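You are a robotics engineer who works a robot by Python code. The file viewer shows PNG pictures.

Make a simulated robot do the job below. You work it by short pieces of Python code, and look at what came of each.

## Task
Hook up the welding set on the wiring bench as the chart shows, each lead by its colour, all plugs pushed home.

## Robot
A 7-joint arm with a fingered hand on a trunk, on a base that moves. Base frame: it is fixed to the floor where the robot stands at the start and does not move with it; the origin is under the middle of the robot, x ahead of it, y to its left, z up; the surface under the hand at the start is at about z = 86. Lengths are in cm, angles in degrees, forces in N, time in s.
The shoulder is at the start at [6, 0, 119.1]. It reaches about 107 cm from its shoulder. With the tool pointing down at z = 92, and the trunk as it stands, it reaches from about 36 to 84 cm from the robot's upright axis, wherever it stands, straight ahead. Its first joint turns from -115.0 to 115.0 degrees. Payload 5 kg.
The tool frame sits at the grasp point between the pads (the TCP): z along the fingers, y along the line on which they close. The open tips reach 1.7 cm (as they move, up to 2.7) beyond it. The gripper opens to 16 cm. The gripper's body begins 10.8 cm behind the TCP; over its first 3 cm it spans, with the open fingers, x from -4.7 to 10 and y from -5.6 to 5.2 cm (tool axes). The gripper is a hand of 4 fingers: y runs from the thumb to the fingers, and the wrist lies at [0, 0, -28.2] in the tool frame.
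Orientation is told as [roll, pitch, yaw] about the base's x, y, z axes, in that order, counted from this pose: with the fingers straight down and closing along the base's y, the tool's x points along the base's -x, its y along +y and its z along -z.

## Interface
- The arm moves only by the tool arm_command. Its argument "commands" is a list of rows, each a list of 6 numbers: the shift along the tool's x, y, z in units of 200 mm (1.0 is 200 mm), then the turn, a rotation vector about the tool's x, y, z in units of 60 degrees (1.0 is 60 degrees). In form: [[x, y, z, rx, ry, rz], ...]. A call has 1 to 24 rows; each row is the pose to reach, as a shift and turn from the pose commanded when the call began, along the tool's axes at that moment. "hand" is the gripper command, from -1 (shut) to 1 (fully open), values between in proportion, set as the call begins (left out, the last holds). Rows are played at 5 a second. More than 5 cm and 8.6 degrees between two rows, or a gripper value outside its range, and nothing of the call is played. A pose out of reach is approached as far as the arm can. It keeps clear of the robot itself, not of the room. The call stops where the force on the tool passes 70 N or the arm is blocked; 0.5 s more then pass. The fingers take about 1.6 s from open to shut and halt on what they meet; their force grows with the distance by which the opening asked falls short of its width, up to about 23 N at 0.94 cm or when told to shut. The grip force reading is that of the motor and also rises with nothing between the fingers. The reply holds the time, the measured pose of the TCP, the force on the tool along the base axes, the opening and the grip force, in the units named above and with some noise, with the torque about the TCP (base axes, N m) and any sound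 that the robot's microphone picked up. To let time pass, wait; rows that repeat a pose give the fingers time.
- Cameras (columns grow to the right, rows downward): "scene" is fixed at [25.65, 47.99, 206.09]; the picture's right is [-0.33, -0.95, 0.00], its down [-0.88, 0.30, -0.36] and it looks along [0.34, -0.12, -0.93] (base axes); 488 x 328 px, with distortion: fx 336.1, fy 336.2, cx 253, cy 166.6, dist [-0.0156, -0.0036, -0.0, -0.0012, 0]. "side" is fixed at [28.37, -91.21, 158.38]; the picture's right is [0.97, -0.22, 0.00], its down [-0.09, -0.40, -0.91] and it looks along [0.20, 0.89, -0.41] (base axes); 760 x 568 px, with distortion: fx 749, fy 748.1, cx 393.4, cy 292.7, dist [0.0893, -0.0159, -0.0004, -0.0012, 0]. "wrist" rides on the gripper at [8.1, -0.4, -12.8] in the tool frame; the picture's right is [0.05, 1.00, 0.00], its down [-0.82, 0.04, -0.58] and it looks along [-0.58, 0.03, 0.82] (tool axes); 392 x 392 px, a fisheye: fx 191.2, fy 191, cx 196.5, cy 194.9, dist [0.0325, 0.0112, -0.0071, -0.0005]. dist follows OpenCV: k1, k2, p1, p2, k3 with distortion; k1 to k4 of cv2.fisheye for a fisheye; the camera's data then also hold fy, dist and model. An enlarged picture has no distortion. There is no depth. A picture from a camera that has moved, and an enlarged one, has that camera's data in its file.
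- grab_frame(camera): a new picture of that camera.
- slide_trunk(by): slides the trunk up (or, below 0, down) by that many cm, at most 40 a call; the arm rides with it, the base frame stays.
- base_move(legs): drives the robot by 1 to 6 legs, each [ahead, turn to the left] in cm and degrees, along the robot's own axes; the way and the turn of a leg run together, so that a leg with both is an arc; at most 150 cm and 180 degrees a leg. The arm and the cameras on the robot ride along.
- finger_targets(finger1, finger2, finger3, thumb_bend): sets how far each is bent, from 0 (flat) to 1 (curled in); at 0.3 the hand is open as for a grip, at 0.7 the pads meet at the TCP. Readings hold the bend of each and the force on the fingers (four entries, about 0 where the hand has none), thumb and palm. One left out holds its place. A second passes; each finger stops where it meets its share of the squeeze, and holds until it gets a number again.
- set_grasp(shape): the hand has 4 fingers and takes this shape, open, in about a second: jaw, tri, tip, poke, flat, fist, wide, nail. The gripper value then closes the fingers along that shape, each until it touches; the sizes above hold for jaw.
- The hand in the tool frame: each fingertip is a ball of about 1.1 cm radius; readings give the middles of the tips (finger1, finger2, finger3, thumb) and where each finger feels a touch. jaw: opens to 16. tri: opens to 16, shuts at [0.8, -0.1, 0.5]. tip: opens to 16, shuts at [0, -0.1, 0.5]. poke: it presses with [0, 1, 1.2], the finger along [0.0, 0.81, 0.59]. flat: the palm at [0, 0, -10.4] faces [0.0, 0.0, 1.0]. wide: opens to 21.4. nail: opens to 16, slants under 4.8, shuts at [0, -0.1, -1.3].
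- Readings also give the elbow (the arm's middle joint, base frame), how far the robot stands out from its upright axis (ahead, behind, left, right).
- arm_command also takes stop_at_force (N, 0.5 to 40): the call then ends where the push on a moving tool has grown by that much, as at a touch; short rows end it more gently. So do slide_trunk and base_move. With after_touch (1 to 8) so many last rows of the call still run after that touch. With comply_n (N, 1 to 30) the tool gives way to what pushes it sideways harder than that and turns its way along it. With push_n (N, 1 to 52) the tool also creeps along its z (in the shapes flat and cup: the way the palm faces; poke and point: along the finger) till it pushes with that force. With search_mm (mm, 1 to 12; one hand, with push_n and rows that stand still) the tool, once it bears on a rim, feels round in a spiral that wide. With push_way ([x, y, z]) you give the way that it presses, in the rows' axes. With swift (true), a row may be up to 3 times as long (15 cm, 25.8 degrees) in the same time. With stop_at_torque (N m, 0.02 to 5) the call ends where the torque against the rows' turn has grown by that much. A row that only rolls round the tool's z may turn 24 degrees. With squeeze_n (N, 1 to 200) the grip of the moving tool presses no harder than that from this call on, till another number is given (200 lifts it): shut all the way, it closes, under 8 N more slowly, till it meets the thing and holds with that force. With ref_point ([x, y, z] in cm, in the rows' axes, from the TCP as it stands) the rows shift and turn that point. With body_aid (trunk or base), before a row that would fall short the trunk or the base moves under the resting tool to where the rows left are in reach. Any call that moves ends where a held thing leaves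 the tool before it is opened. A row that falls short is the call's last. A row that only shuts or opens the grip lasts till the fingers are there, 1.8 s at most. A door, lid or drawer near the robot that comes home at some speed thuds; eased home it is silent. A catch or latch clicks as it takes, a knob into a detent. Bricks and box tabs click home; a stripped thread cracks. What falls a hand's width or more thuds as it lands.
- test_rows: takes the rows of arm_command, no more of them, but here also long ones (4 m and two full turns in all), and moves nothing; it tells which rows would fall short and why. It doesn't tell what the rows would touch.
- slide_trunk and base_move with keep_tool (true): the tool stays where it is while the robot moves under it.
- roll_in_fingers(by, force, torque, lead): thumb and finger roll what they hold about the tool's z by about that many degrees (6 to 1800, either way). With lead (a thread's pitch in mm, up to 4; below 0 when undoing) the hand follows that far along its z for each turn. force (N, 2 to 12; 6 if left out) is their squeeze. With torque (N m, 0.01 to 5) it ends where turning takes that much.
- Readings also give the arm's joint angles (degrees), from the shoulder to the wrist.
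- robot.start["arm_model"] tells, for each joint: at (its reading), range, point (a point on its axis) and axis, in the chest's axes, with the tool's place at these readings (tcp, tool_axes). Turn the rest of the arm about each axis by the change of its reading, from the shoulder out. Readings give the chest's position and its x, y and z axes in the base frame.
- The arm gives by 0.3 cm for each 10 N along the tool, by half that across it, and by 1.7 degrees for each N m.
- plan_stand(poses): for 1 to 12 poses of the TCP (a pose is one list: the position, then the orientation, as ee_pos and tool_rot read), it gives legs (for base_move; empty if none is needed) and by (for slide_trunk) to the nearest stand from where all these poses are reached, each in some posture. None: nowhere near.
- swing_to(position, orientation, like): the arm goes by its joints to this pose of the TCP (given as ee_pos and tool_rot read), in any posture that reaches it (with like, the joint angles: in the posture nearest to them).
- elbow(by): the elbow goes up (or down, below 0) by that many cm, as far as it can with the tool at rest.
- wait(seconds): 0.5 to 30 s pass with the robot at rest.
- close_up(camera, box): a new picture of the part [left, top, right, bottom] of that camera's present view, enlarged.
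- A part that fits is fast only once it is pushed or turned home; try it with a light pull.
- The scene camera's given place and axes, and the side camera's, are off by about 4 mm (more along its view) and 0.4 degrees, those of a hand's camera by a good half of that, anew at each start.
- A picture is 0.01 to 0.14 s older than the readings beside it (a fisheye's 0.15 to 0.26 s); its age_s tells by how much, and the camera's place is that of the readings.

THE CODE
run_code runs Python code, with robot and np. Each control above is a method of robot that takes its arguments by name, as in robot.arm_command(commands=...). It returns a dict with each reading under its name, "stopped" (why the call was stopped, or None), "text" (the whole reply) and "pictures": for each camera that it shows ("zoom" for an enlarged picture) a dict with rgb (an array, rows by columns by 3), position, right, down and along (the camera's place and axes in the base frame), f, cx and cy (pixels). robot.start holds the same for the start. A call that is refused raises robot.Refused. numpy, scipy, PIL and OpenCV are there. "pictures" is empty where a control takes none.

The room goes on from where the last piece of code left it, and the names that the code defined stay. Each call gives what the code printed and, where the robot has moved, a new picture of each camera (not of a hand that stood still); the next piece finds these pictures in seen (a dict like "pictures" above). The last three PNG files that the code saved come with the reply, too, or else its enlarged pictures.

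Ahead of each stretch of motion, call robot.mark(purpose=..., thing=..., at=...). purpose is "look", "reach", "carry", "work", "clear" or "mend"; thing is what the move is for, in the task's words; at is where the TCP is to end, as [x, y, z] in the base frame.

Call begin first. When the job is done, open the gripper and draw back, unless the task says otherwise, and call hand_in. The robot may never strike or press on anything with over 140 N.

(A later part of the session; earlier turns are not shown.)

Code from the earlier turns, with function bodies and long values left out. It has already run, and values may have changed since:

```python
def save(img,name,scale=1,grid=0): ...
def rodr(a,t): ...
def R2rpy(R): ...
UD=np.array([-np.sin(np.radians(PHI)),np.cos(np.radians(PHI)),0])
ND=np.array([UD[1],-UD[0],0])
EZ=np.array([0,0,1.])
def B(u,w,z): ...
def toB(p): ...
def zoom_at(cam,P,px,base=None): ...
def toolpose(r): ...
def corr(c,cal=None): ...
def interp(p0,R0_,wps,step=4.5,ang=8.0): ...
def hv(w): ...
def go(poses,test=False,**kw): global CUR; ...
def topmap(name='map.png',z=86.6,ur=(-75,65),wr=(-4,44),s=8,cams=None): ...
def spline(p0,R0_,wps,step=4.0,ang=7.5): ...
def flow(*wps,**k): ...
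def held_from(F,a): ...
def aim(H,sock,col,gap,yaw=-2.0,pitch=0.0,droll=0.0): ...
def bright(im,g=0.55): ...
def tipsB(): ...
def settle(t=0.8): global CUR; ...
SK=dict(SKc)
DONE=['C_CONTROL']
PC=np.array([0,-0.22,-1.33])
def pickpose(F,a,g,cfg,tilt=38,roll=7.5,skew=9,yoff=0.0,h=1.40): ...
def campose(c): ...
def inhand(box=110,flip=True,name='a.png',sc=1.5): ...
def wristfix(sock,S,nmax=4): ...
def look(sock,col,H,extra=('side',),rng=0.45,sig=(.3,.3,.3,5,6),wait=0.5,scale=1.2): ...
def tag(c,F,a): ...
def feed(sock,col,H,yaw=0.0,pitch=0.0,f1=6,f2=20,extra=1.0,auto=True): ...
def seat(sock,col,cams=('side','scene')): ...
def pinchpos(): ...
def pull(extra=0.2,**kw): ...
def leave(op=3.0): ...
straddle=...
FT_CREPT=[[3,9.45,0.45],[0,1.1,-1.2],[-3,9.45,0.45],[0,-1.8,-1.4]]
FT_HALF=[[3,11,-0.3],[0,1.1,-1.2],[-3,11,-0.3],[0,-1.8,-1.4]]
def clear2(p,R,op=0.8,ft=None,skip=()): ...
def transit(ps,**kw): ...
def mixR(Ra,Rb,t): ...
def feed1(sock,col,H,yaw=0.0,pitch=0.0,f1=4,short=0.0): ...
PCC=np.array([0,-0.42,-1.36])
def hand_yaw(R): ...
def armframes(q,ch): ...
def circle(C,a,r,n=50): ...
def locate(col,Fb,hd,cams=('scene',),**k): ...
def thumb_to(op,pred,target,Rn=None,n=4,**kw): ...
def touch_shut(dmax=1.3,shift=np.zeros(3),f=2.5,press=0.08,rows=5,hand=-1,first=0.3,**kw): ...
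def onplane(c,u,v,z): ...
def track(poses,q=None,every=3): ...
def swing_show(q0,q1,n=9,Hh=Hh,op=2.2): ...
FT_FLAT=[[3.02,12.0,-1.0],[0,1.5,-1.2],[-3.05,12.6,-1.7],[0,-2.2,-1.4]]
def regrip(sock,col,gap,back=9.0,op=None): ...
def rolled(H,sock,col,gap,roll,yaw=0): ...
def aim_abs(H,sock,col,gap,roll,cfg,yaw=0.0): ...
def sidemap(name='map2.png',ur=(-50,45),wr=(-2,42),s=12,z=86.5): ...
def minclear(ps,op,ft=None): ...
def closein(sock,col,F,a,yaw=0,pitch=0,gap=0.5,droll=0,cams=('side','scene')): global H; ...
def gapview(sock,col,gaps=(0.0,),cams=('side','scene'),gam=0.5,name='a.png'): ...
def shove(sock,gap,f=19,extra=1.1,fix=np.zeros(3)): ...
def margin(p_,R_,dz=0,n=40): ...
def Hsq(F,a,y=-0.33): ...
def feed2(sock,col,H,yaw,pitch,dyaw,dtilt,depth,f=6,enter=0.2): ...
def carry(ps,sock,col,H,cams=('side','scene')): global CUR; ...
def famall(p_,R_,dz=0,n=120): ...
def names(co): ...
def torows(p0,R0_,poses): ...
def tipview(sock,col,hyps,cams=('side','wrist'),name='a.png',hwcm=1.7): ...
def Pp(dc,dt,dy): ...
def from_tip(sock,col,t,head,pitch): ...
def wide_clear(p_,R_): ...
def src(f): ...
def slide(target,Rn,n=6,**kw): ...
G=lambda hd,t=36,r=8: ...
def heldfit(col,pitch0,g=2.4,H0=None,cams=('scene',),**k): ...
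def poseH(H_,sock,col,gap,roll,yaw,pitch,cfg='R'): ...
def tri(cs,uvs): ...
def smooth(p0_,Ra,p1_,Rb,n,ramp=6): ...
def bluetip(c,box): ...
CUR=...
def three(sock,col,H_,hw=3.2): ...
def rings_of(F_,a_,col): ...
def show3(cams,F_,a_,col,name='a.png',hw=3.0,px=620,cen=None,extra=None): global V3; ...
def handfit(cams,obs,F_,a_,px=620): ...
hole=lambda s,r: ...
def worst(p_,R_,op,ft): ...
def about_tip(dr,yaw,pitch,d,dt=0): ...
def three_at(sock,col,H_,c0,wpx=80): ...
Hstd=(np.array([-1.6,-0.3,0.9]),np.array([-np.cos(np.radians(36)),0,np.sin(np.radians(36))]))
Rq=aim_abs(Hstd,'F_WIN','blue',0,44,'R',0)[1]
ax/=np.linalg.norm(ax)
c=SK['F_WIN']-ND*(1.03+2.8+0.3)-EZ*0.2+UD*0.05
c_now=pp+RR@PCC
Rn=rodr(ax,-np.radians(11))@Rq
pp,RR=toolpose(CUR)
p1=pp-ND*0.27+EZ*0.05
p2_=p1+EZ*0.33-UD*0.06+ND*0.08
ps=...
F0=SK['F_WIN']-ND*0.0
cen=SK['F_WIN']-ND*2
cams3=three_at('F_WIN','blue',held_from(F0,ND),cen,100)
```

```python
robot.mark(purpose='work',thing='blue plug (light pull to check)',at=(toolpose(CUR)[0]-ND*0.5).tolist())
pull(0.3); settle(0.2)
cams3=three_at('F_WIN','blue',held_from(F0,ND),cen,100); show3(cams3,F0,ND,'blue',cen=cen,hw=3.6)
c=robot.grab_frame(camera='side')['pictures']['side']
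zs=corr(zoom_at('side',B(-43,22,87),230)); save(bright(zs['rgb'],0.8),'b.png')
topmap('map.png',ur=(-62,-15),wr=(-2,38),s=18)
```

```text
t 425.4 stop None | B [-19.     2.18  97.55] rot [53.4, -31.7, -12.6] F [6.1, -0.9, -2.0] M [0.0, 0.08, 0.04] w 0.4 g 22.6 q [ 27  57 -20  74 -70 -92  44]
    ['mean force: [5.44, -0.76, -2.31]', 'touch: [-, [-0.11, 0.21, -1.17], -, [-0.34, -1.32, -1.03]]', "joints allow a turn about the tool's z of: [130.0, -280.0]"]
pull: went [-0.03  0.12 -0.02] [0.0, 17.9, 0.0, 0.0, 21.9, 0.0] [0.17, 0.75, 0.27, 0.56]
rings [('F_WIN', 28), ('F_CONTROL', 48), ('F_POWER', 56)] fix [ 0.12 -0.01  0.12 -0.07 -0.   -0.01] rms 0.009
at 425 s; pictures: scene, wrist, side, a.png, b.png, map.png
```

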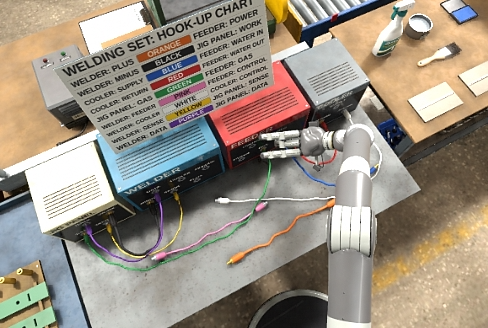

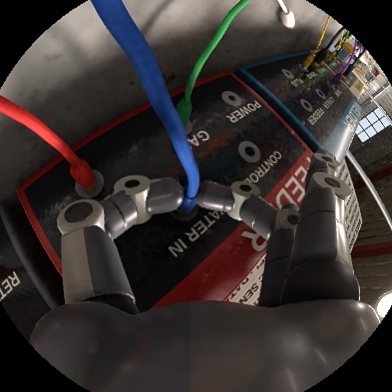

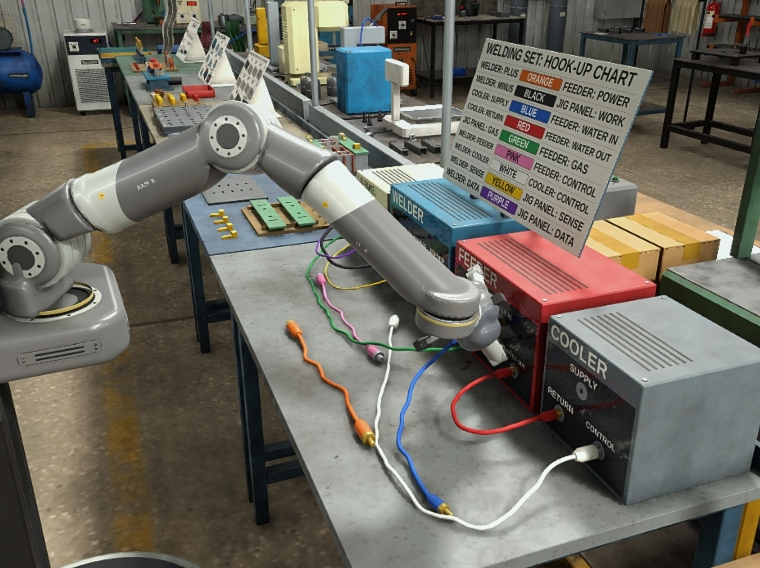

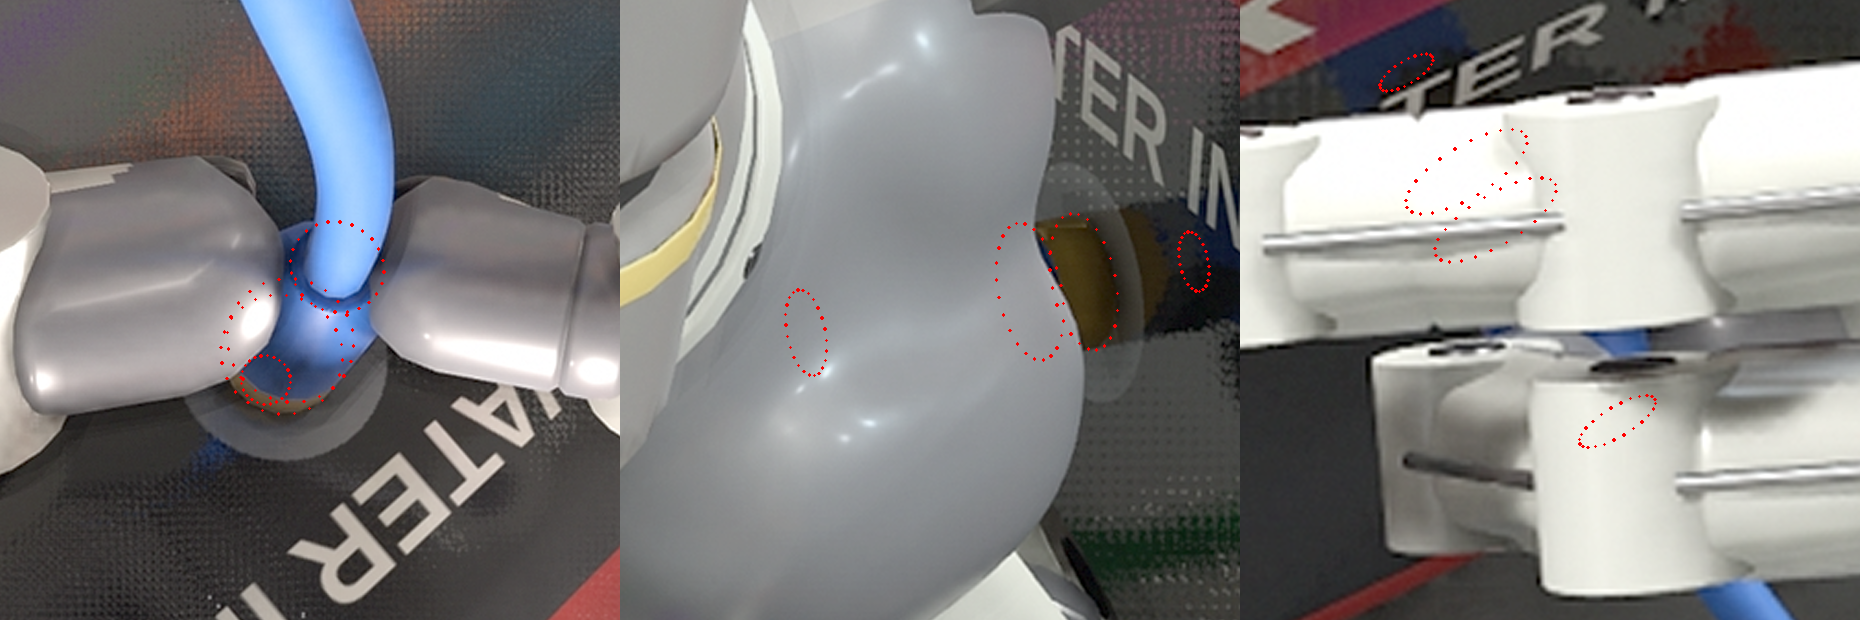

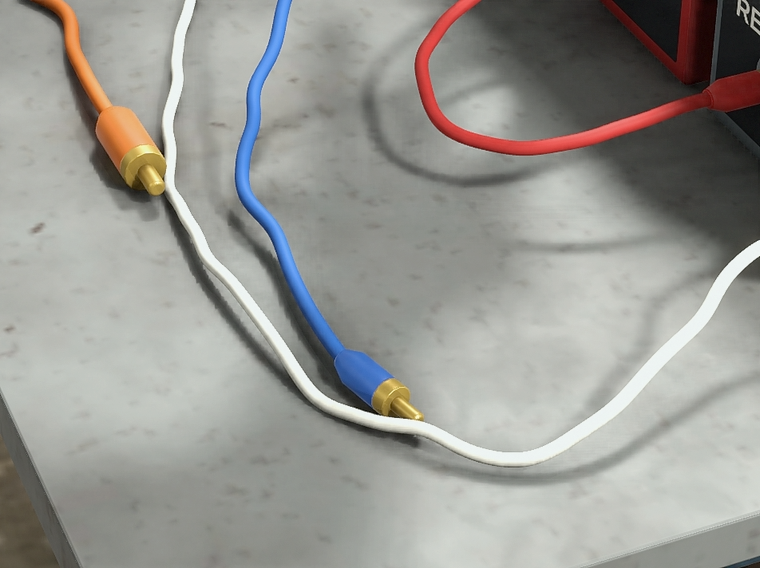

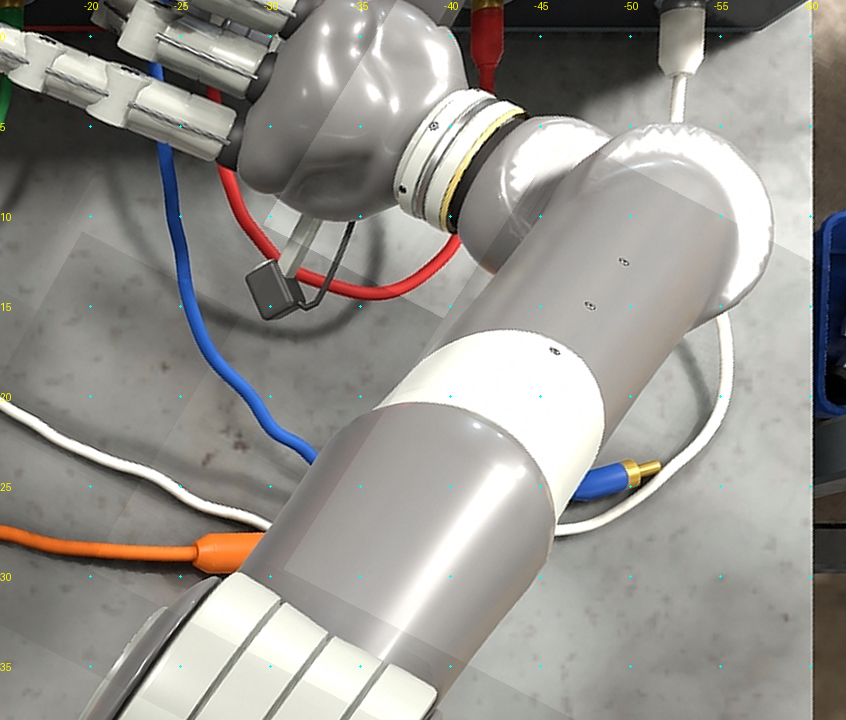

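```python
DONE.append('F_WIN')
F,a=locate('blue',(-50.3,24.3),-76,('scene','side'))
pk,Rk=pickpose(F,a,2.45,'F',tilt=38,roll=10.5,skew=0); print(toB(pk),R2rpy(Rk),clear2(pk,Rk,2.7))
p,R=toolpose(CUR); hold=[(p,R)]*2; w0=(p-ND*1.7+EZ*2.0-UD*1.6,R)
wps=[(B(-27,11,104),mixR(R,Rk,0.2)),(B(-40,20,101),mixR(R,Rk,0.7)),(pk+EZ*6+UD*1,Rk),(pk+EZ*1.5,Rk)]
ps=spline(*w0,wps); print(len(ps)); q=track([w0]+ps)
Hg=(Rk.T@(F-pk),Rk.T@a); print(Hg)
for roll in (0,4,8):
    pi_,Ri_=aim_abs(Hg,'C_SUPPLY','blue',2,roll,'F',-3); ps2=spline(pk,Rk,[(pk+EZ*4,Rk),(B(-47,14,97),mixR(Rk,Ri_,0.6)),(pi_,Ri_),(pi_+ND*3.4,Ri_)]); print(roll); track(ps2,q,every=8)
```

```text
blue face B [-50.01  24.33  86.79] head -74.7 pitch -0.5 sd [0.01 0.01 0.01 0.32 0.47] n [60, 57] {}
[-48.54  25.16  86.8 ] [ 13.24  37.25 121.82] {'table': -0.08, 'panel': 17.21, 'plug': (9, ''), 'cord': (9, '')}
21
0 [-20.59   3.87  99.6 ] [ 29  55 -20  75 -71 -94  45] 0.0
3 [-25.53   9.6  103.61] [  31   53  -24   64  -83 -108   48] 0.0
6 [-29.88  13.31 103.85] [  31   55  -28   53  -92 -116   42] 0.0
9 [-33.82  16.03 103.13] [  27   57  -36   51 -102 -115   27] 0.0
12 [-37.6   18.42 101.93] [  18   56  -46   58 -114 -101    3] 0.0
15 [-41.48  21.13 100.24] [   7   55  -56   73 -127  -78  -24] 0.0
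18 [-45.47  24.33  96.45] [  -1   56  -61   91 -136  -47  -52] 0.0
21 [-48.54  25.16  88.3 ] [   1   62  -54   97 -138  -21  -70] 0.0
(array([ 1.32, -0.4 ,  0.95]), array([ 0.78, -0.  ,  0.62]))
0
0 [-48.54  25.16  90.62] [   0   60  -56   97 -139  -23  -69] 0.0
8 [-46.05  10.07  97.62] [  50   43    6   84 -146  -24 -134] 0.01
11 [-45.31   1.34  97.93] [  50   56   12   60 -146  -42 -135] 0.01
4
0 [-48.54  25.16  90.6 ] [   0   60  -56   97 -139  -23  -69] 0.0
8 [-46.05  10.06  97.64] [  48   42    5   85 -150  -20 -133] 0.01
11 [-45.31   1.34  97.96] [  50   55   12   63 -150  -37 -136] 0.0
8
0 [-48.54  25.16  90.6 ] [   0   60  -56   97 -139  -23  -69] 0.0
8 [-46.05  10.06  97.66] [  46   42    4   87 -154  -16 -132] 0.0
11 [-45.31   1.34  97.99] [  49   53   12   66 -154  -32 -137] 0.0
at 425 s; pictures: fit.png
```

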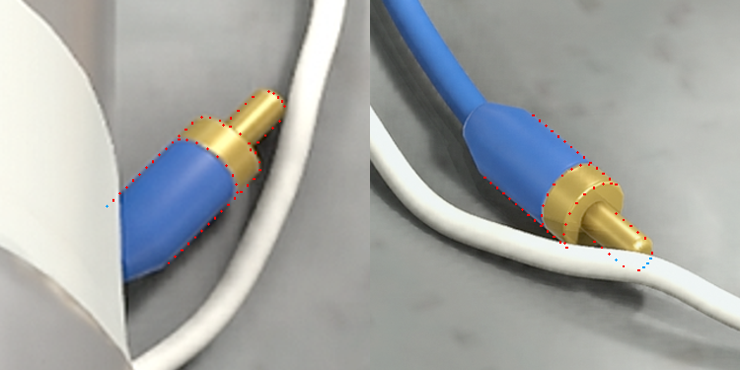

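```python
print([j['range'] for j in robot.start['arm_model']['joints']] if 'joints' in robot.start['arm_model'] else robot.start['arm_model'])
t=go([w0]+ps,test=True); print(t[:150]); print(minclear(ps[2:],2.7))
if t.startswith('every'):
    robot.mark(purpose='clear',thing='blue plug',at=w0[0].tolist())
    go(hold+interp(p,R,[(*w0,1.6)]),hand=hv(2.7))
    if not CUR['stopped']:
        robot.mark(purpose='reach',thing='other blue plug',at=pk.tolist())
        transit(flow(*wps)); print(tipsB().round(2))
        settle(0.3); F,a=locate('blue',toB(F)[:2],-75,('scene','side','wrist')); straddle(F,a,'blue')
```

```text
{'at': [-9.5, 9.11, 7.77, 98.09, -26.53, 86.63, -97.7], 'range': [[-112.0, 112.0], [-18.0, 155.0], [-147.0, 147.0], [2.0, 147.0], [-164.0, 164.0], [-164.0, 164.0], [-172.0, 172.0]], 'point': [[6.0, -0.01, -9.99], [6.0, -0.01, 0.01], [7.81, 0.29, 11.47], [15.76, 2.16, 37.59], [28.36, 6.05, 37.66], [52.72, 13.76, 29.8], [52.72, 13.76, 22.8]], 'axis': [[0.0, 0.0001, -1.0], [-0.1651, 0.9863, 0.0001], [0.1562, 0.026, 0.9874], [-0.2952, 0.9552, 0.0215], [0.9112, 0.2882, -0.2943], [0.1159, 0.8582, -0.5001], [-0.0001, 0.0001, -1.0]], 'slides': [False, False, False, False, False, False, False], 'tcp': [52.72, 13.76, 1.62], 'tool_axes': [[-1.0, -0.0001, 0.0001], [-0.0001, 1.0, 0.0001], [-0.0001, 0.0001, -1.0]]}
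every row is in reach
fingertips at the last pose, as now bent (base frame): [[44.9, -15.5, 92.1], [52.1, -8.9, 89.4], [43.3, -11.3, 87.9], [54.8, -7.
{'table': 1.42, 'panel': 7.41, 'plug': (9, ''), 'cord': (8.4, 'F_WIN')}
t 428.1 stop None | B [-20.47   4.14  99.79] rot [53.5, -31.8, -12.5] F [0.1, -0.1, 0.3] M [0.01, 0.03, 0.06] w 2.82 g 0.1 q [ 29  54 -20  76 -71 -94  45]
    ["joints allow a turn about the tool's z of: [130.0, -280.0]"]
t 432.9 stop None | B [-48.59  25.21  88.47] rot [13.5, 37.4, 121.7] F [-1.1, -0.6, 0.1] M [-0.02, -0.01, 0.04] w 2.81 g 0.0 q [   0   62  -55   97 -138  -22  -69]
    ["joints allow a turn about the tool's z of: [260.0, -120.0]"]
[[-52.99  36.22  93.76]
 [-48.41  27.51  89.85]
 [-48.5   38.05  90.11]
 [-47.05  22.77  89.16]]
blue face B [-49.76  24.24  86.98] head -88.5 pitch 0.7 sd [0.01 0.01 0.01 0.2  0.48] n [0, 48, 53] {}
at 433 s; pictures: scene, wrist, side, fit.png, a.png
```

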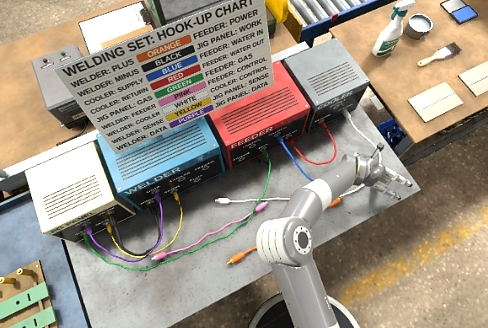

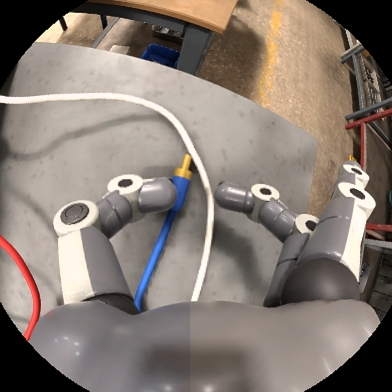

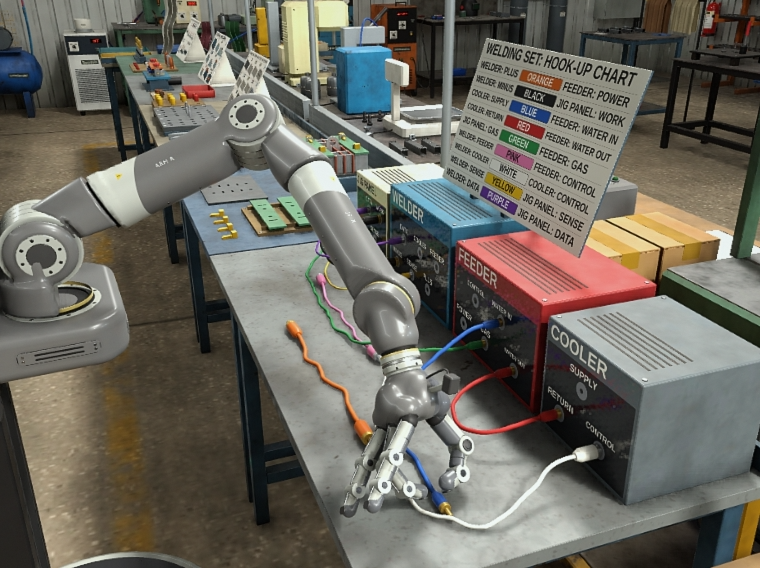

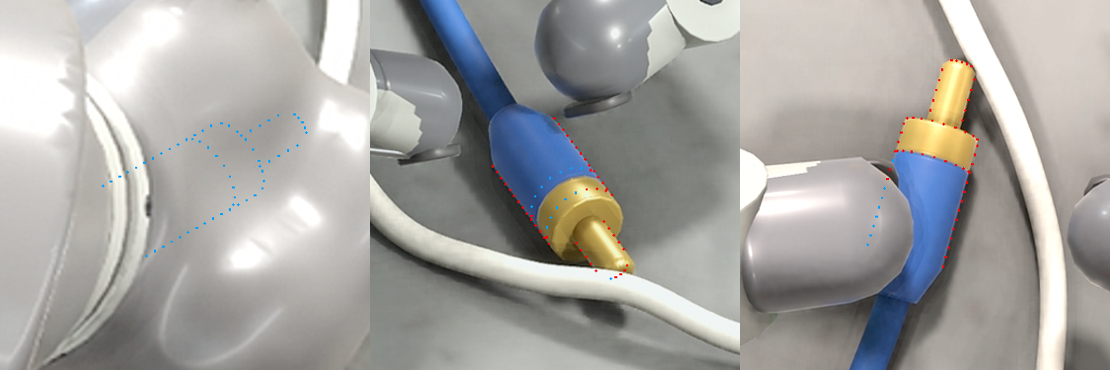

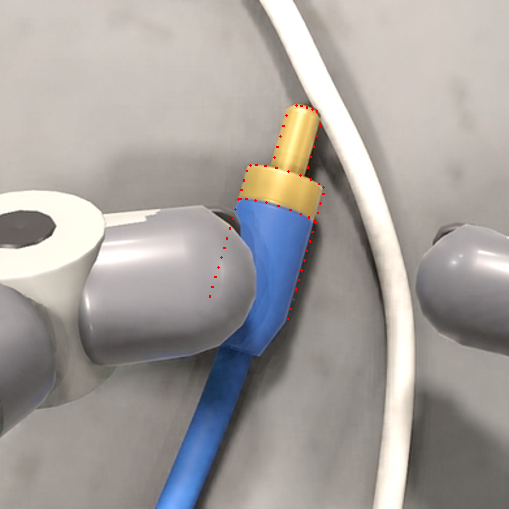

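```python
pk,Rk=pickpose(F,a,2.45,'F',tilt=38,roll=10.5,skew=-2,yoff=0.1); pp,RR=toolpose(CUR); print(toB(pk),R2rpy(Rk),toB(pp))
ps=interp(pp,RR,[(pk+EZ*1.25,Rk,0.5)],ang=4); track(ps)
robot.mark(purpose='reach',thing='other blue plug',at=pk.tolist())
transit(ps); settle(0.3); F,a=locate('blue',toB(F)[:2],-88,('side','wrist')); straddle(F,a,'blue')
```

```text
[-48.15  24.56  86.8 ] [ 13.24  37.25 109.96] [-48.61  25.4   88.47]
0 [-48.46  25.12  88.33] [  -1   66  -58   94 -137  -27  -62] 0.0
2 [-48.15  24.56  88.05] [  -2   71  -62   89 -135  -37  -49] 0.0
t 433.9 stop None | B [-47.98  24.34  87.86] rot [12.3, 37.3, 109.5] F [0.3, -0.1, 0.1] M [0.04, -0.01, 0.0] w 2.81 g 0.1 q [  -3   70  -61   89 -134  -36  -49]
    ["joints allow a turn about the tool's z of: [230.0, -140.0]"]
blue face B [-50.01  24.24  86.97] head -88.5 pitch 0.0 sd [0.01 0.01 0.01 0.19 0.33] n [58, 61] {}
at 434 s; pictures: scene, wrist, side, fit.png, a.png
```

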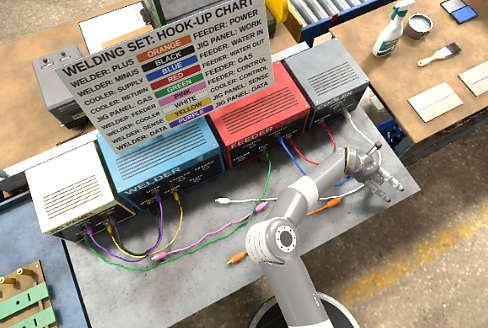

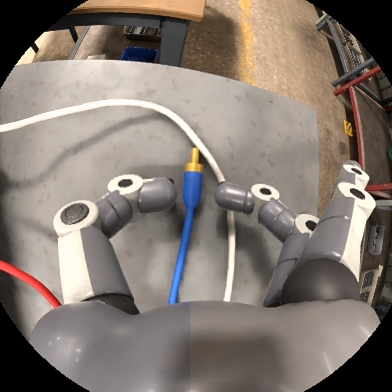

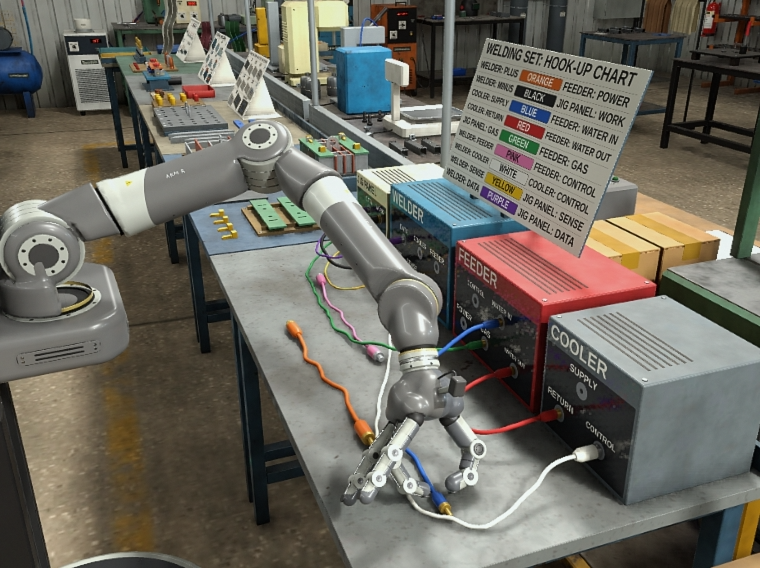

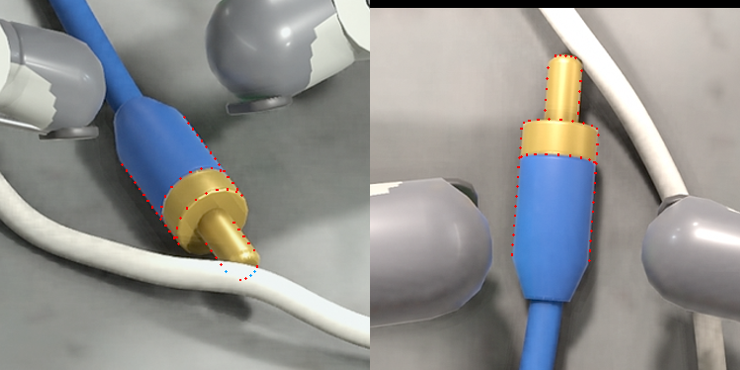

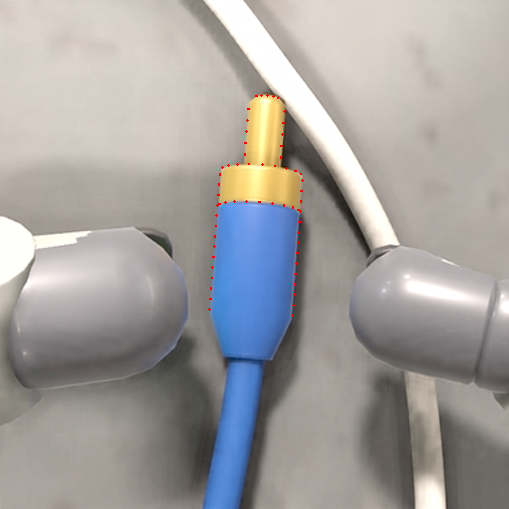

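```python
pk,_=pickpose(F,a,2.45,'F',tilt=38,roll=10.5,skew=-2,yoff=0.1); pp,RR=toolpose(CUR); sh=pk-pp; sh[2]=0; print(sh)
touch_shut(dmax=2.0,shift=sh,first=0.5)
settle(0.3); F,a=locate('blue',toB(F)[:2],-87,('side','wrist'))
print(held_from(F,a)); inhand(flip=False)
```

```text
[-0.05 -0.25  0.  ]
t 435.6 stop stopped in row 6: the force on the tool changed by as much as was asked; the commanded pose now lies on the row's line, as far along as the tool got | B [-48.43  24.52  86.74] rot [12.3, 37.3, 109.6] F [1.0, -0.2, 0.9] M [0.01, -0.04, 0.0] w 2.76 g 0.0 q [  -2   71  -61   89 -134  -35  -50]
    ['touch: [-, -, -, [-0.77, -2.7, -0.27]]', "joints allow a turn about the tool's z of: [230.0, -140.0]", "stopped in row 6: the force on the tool changed by as much as was asked; the commanded pose now lies on the row's line, as far along as the tool got"]
[91.83 88.09 88.19 87.48] [0.0, 0.0, 0.0, 0.0, 0.7, 0.0]
t 438.1 stop None | B [-48.33  24.5   86.75] rot [13.1, 37.2, 110.1] F [-1.0, -0.5, 2.5] M [-0.02, 0.29, 0.0] w 0.59 g 23.0 q [  -2   72  -61   88 -134  -36  -49]
    ['mean force: [-0.47, 0.19, 1.53]', 'touch: [-, [-0.05, 0.45, -0.24], [-3.59, 10.28, 0.61], [-0.33, -0.99, -0.27]]', "joints allow a turn about the tool's z of: [230.0, -140.0]"]
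[[3.01, 9.84, 0.37], [-0.11, 1.27, -1.07], [-3.01, 10.47, -0.03], [0.09, -1.79, -1.39]] [0.0, 14.3, 2.7, 0.0, 13.8, 0.0] [0.24, 0.73, 0.19, 0.58]
[[-47.66  25.65  87.74]
 [-47.42  22.58  87.56]]
blue face B [-49.78  24.27  86.87] head -86.2 pitch 0.4 sd [0.01 0.01 0.01 0.31 0.53] n [49, 47] {}
(array([ 1.33, -0.26,  0.6 ]), array([ 0.79, -0.  ,  0.61]))
at 438 s; pictures: scene, wrist, side, fit.png, a.png
```

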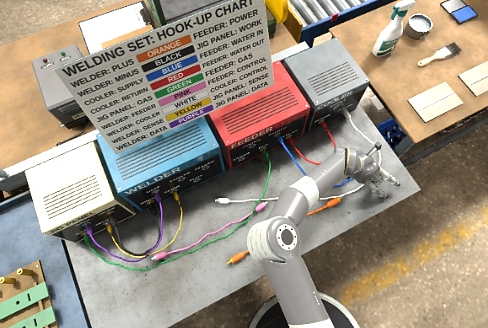

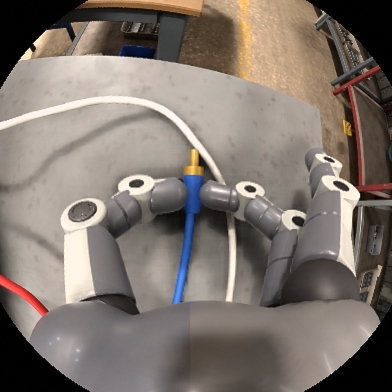

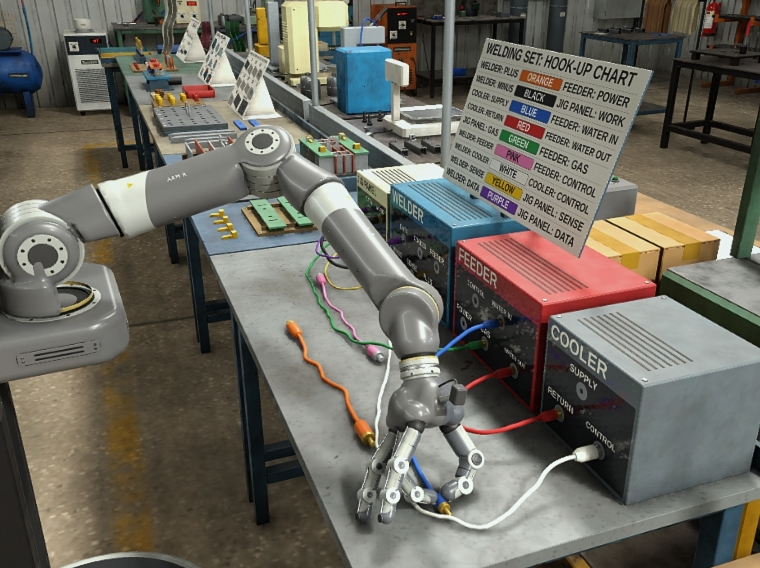

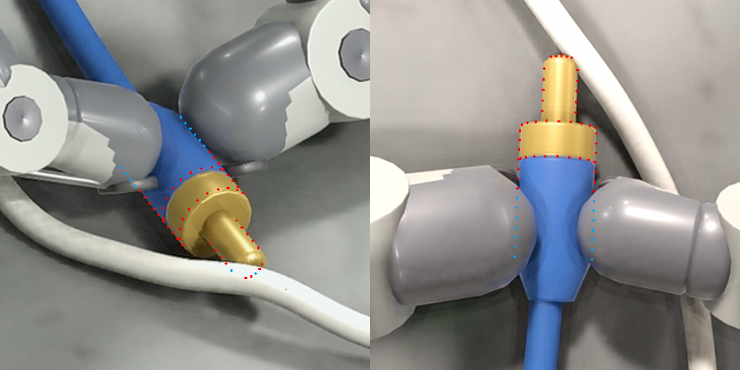

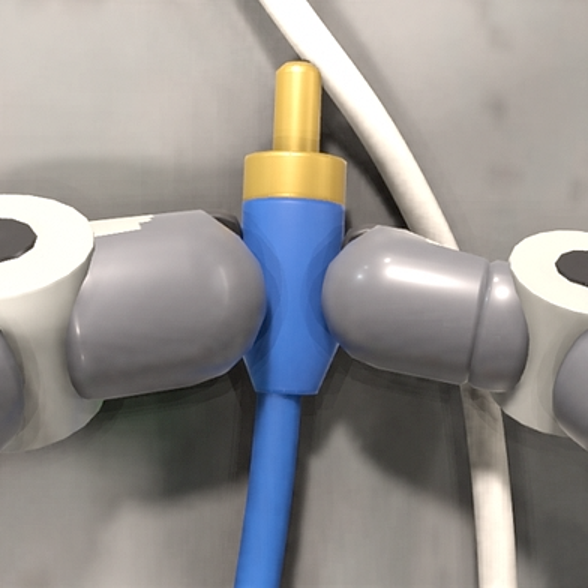

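```python
H=Hsq(F,a,y=-0.27); pp,RR=toolpose(CUR)
pi_,Ri_=aim_abs(H,'C_SUPPLY','blue',2.0,3,'F',-3)
wps=[(pp+EZ*3+UD*0.6,RR),(B(-46,20,95),mixR(RR,Ri_,0.3)),(B(-45.3,12,98.3),mixR(RR,Ri_,0.75)),(pi_,Ri_)]
ps=flow(*wps,step=3,ang=6.5); track(ps,every=3); t=go(ps+[(pi_+ND*3.6,Ri_)],test=True); print(t[:150]); print(minclear(ps[2:],0.7,FT_CREPT),clear2(pi_+ND*3,Ri_,0.7,FT_FLAT))
if t.startswith('every'): F,a=carry(ps,'C_SUPPLY','blue',H)
```

```text
0 [-47.8   24.68  89.49] [  -3   69  -63   90 -135  -37  -49] 0.0
3 [-46.27  21.34  94.13] [  -1   55  -54   97 -138  -24  -76] 0.0
6 [-45.65  17.42  96.67] [  13   42  -36   97 -142  -16 -103] 0.0
9 [-45.34  13.27  98.22] [  35   39  -11   92 -142  -18 -127] 0.0
12 [-45.22   7.1   98.05] [  47   47    4   77 -140  -31 -142] 0.0
13 [-45.21   4.52  97.7 ] [  49   51    7   69 -140  -38 -143] 0.01
every row is in reach
fingertips at the last pose, as now bent (base frame): [[80.4, -11.9, 100.1], [76.4, -3.8, 99.0], [75.5, -13.2, 96.8], [75.9, -0
{'table': 5.24, 'panel': 1.6, 'plug': (5.7, 'C_CONTROL'), 'cord': (5.2, 'C_CONTROL')} {'table': 10.73, 'panel': -0.4, 'plug': (5.8, 'C_RETURN'), 'cord': (6.3, 'C_RETURN')}
t 441.4 stop None | B [-45.4    4.58  97.98] rot [4.0, 38.0, -172.4] F [0.0, 1.1, 0.8] M [0.0, -0.03, -0.02] w 0.44 g 11.2 q [  47   51    3   69 -134  -38 -147]
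    ['touch: [-, [-0.07, 0.49, -0.23], -, [-0.21, -0.89, -0.17]]', "joints allow a turn about the tool's z of: [330.0, -40.0]"]
[[2.99, 9.43, 0.58], [-0.05, 1.25, -1.12], [-2.98, 9.38, 0.53], [0.01, -1.81, -1.31]] [0.1, 18.7, 0.0, 0.0, 18.4, 0.0]
[[3.01, 12.06, -1.23], [-0.05, 1.25, -1.12], [-3.03, 12.21, -1.4], [0.01, -1.81, -1.31]] [0.0, 9.4, 0.1, 0.1, 9.2, 0.0]
rings [('C_SUPPLY', 54)] fix [ 0.06 -0.04  0.1   0.06  0.05  0.03] rms 0.007
blue face B [-45.22   3.1   98.07] head -4.0 pitch 2.0 sd [0.01 0.01 0.01 0.3  0.41] n [48, 14, 43] {}
tip - socket (u,w,z) [-0.24  2.02  0.11]
at 443 s; pictures: scene, wrist, side, fit.png
```

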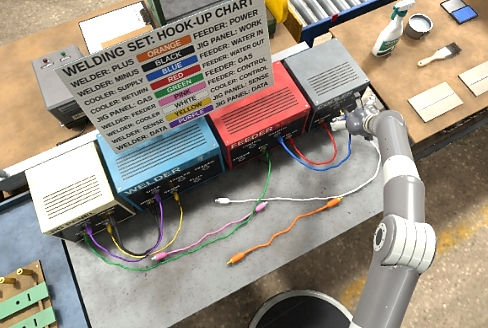

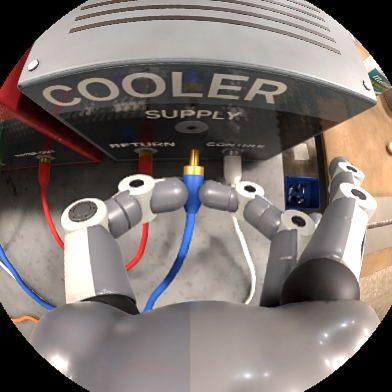

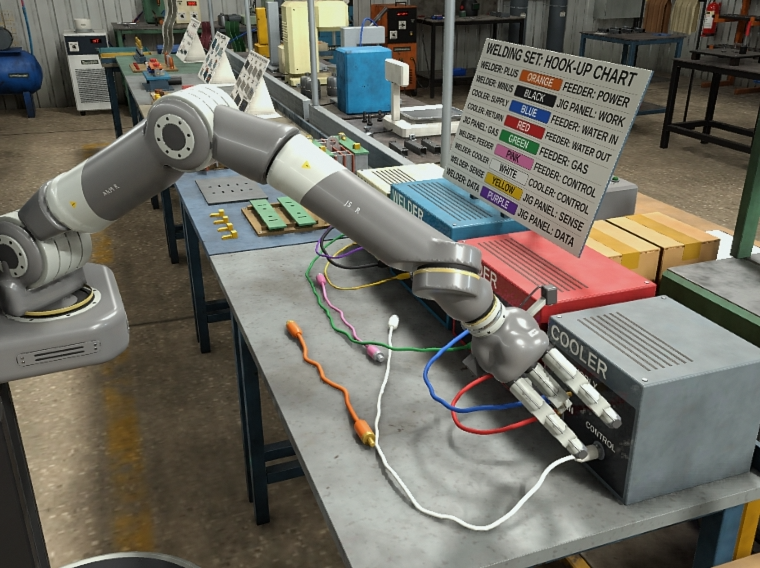

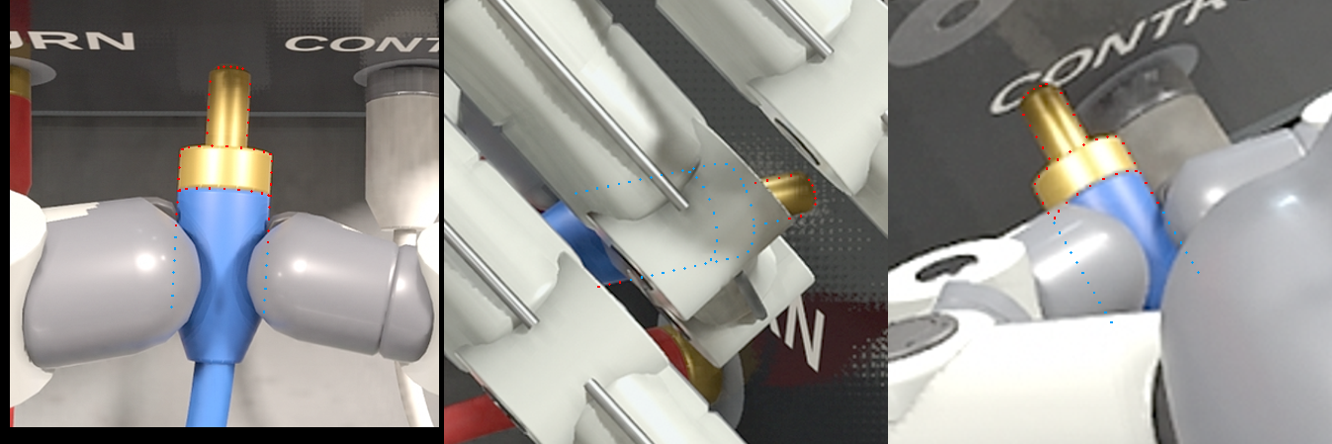

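```python
H=held_from(F,a); ft=CUR['fingertips']; op=ft[1][1]-ft[3][1]-2.2; print(H)
for yaw in (-1,-2,-3):
  for pitch in (0,2):
    print(yaw,pitch,[clear2(*aim(H,'C_SUPPLY','blue',g_,yaw=yaw,pitch=pitch),op,ft)['panel'] for g_ in (-0.5,-0.75,-0.95)])
F,a=closein('C_SUPPLY','blue',F,a,yaw=-2.3,pitch=1.0,gap=0.45)
```

```text
(array([ 1.25, -0.19,  0.87]), array([0.81, 0.01, 0.59]))
-1 0 [-0.29, -0.54, -0.74]
-1 2 [-0.17, -0.42, -0.62]
-2 0 [-0.08, -0.33, -0.53]
-2 2 [0.04, -0.21, -0.41]
-3 0 [0.13, -0.12, -0.32]
-3 2 [0.25, -0.0, -0.2]
H (array([ 1.25, -0.19,  0.87]), array([0.81, 0.01, 0.59])) at the catch {'table': 10.75, 'panel': -0.46, 'plug': (6.0, 'C_RETURN'), 'cord': (6.5, 'C_RETURN')} 1.7
t 443.6 stop None | B [-45.03   2.98  97.96] rot [3.6, 37.1, -171.1] F [0.7, 0.5, -0.3] M [0.01, -0.01, -0.01] w 12.9 g 9.0 q [  45   53    2   64 -135  -42 -143]
    ['touch: [-, [-0.05, 0.62, -0.22], -, [-0.24, -0.99, -0.32]]', "joints allow a turn about the tool's z of: [320.0, -40.0]"]
rings [] fix [0. 0. 0. 0. 0. 0.] rms None
blue face B [-44.95   1.51  97.86] head -1.9 pitch 1.1 sd [0.01 0.01 0.02 0.36 0.63] n [48, 8, 41] {}
tip - socket (u,w,z) [ 0.08  0.42 -0.12]
at 444 s; pictures: scene, wrist, side, fit.png
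```

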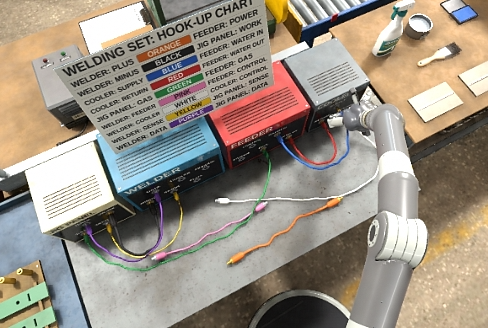

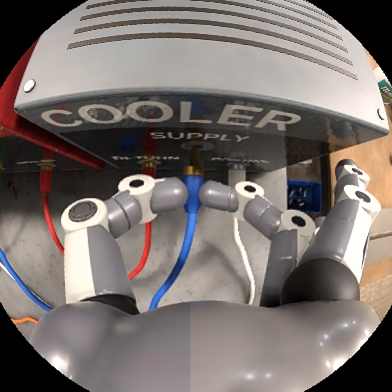

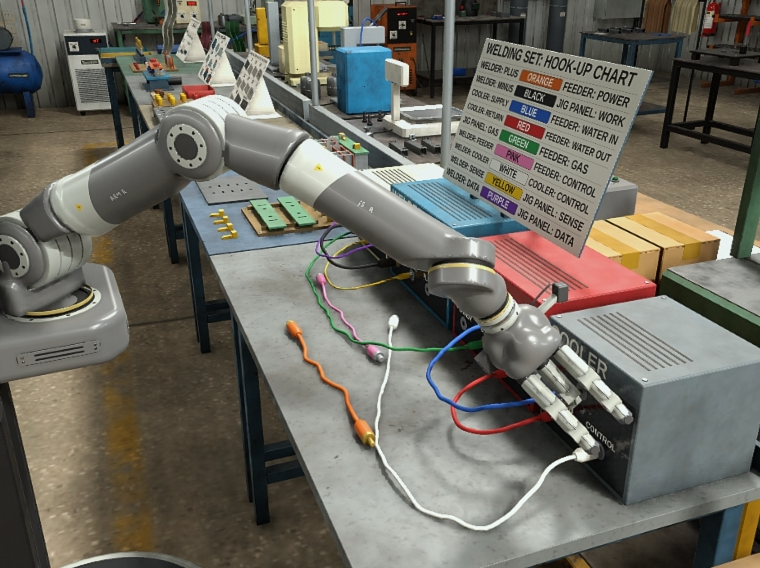

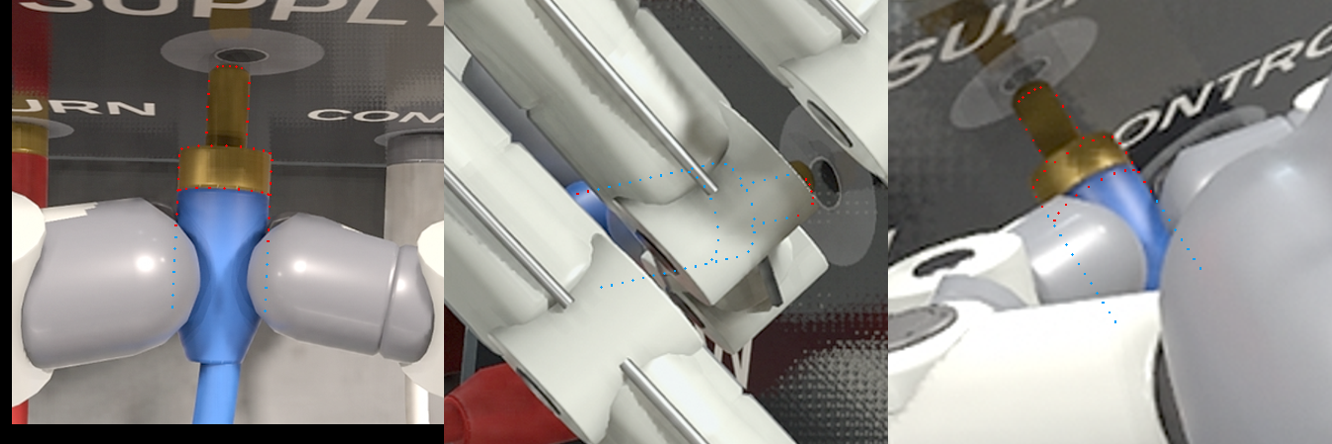

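```python
F=F+UD*0.12; H=held_from(F,a)
robot.mark(purpose='work',thing='blue plug into C_SUPPLY',at=(toolpose(CUR)[0]+ND*1.3).tolist())
feed2('C_SUPPLY','blue',H,-2.3,1.0,-1.5,0,0.9,f=5)
settle(0.3); F0=SK['C_SUPPLY']-ND*0.6; cen=SK['C_SUPPLY']-ND*1.5
cams3=three_at('C_SUPPLY','blue',held_from(F0,ND),cen,80); show3(cams3,F0,ND,'blue',cen=cen,hw=3.0,extra=hole('C_SUPPLY',0.4))
```

```text
9 {'table': 10.86, 'panel': 0.22, 'plug': (6.1, 'C_RETURN'), 'cord': (6.6, 'C_RETURN')}
t 445.6 stop stopped in row 8: the force on the tool changed by as much as was asked; the commanded pose now lies on the row's line, as far along as the tool got | B [-45.17   1.9   98.02] rot [3.4, 37.0, -172.8] F [1.3, 1.0, -0.4] M [0.01, -0.04, 0.02] w 12.91 g 9.5 q [  44   54    0   62 -135  -42 -140]
    ['touch: [-, [-0.37, 0.58, -0.25], -, [-0.05, -1.0, -0.22]]', "joints allow a turn about the tool's z of: [320.0, -40.0]", "stopped in row 8: the force on the tool changed by as much as was asked; the commanded pose now lies on the row's line, as far along as the tool got"]
pinch short of its aim by 0.21 [0.1, 8.8, 0.0, 0.0, 10.0, 0.0]
rings [('C_SUPPLY', 57)] fix [-0.04  0.03  0.03 -0.02 -0.04 -0.07] rms 0.004
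at 446 s; pictures: scene, wrist, side, a.png
```

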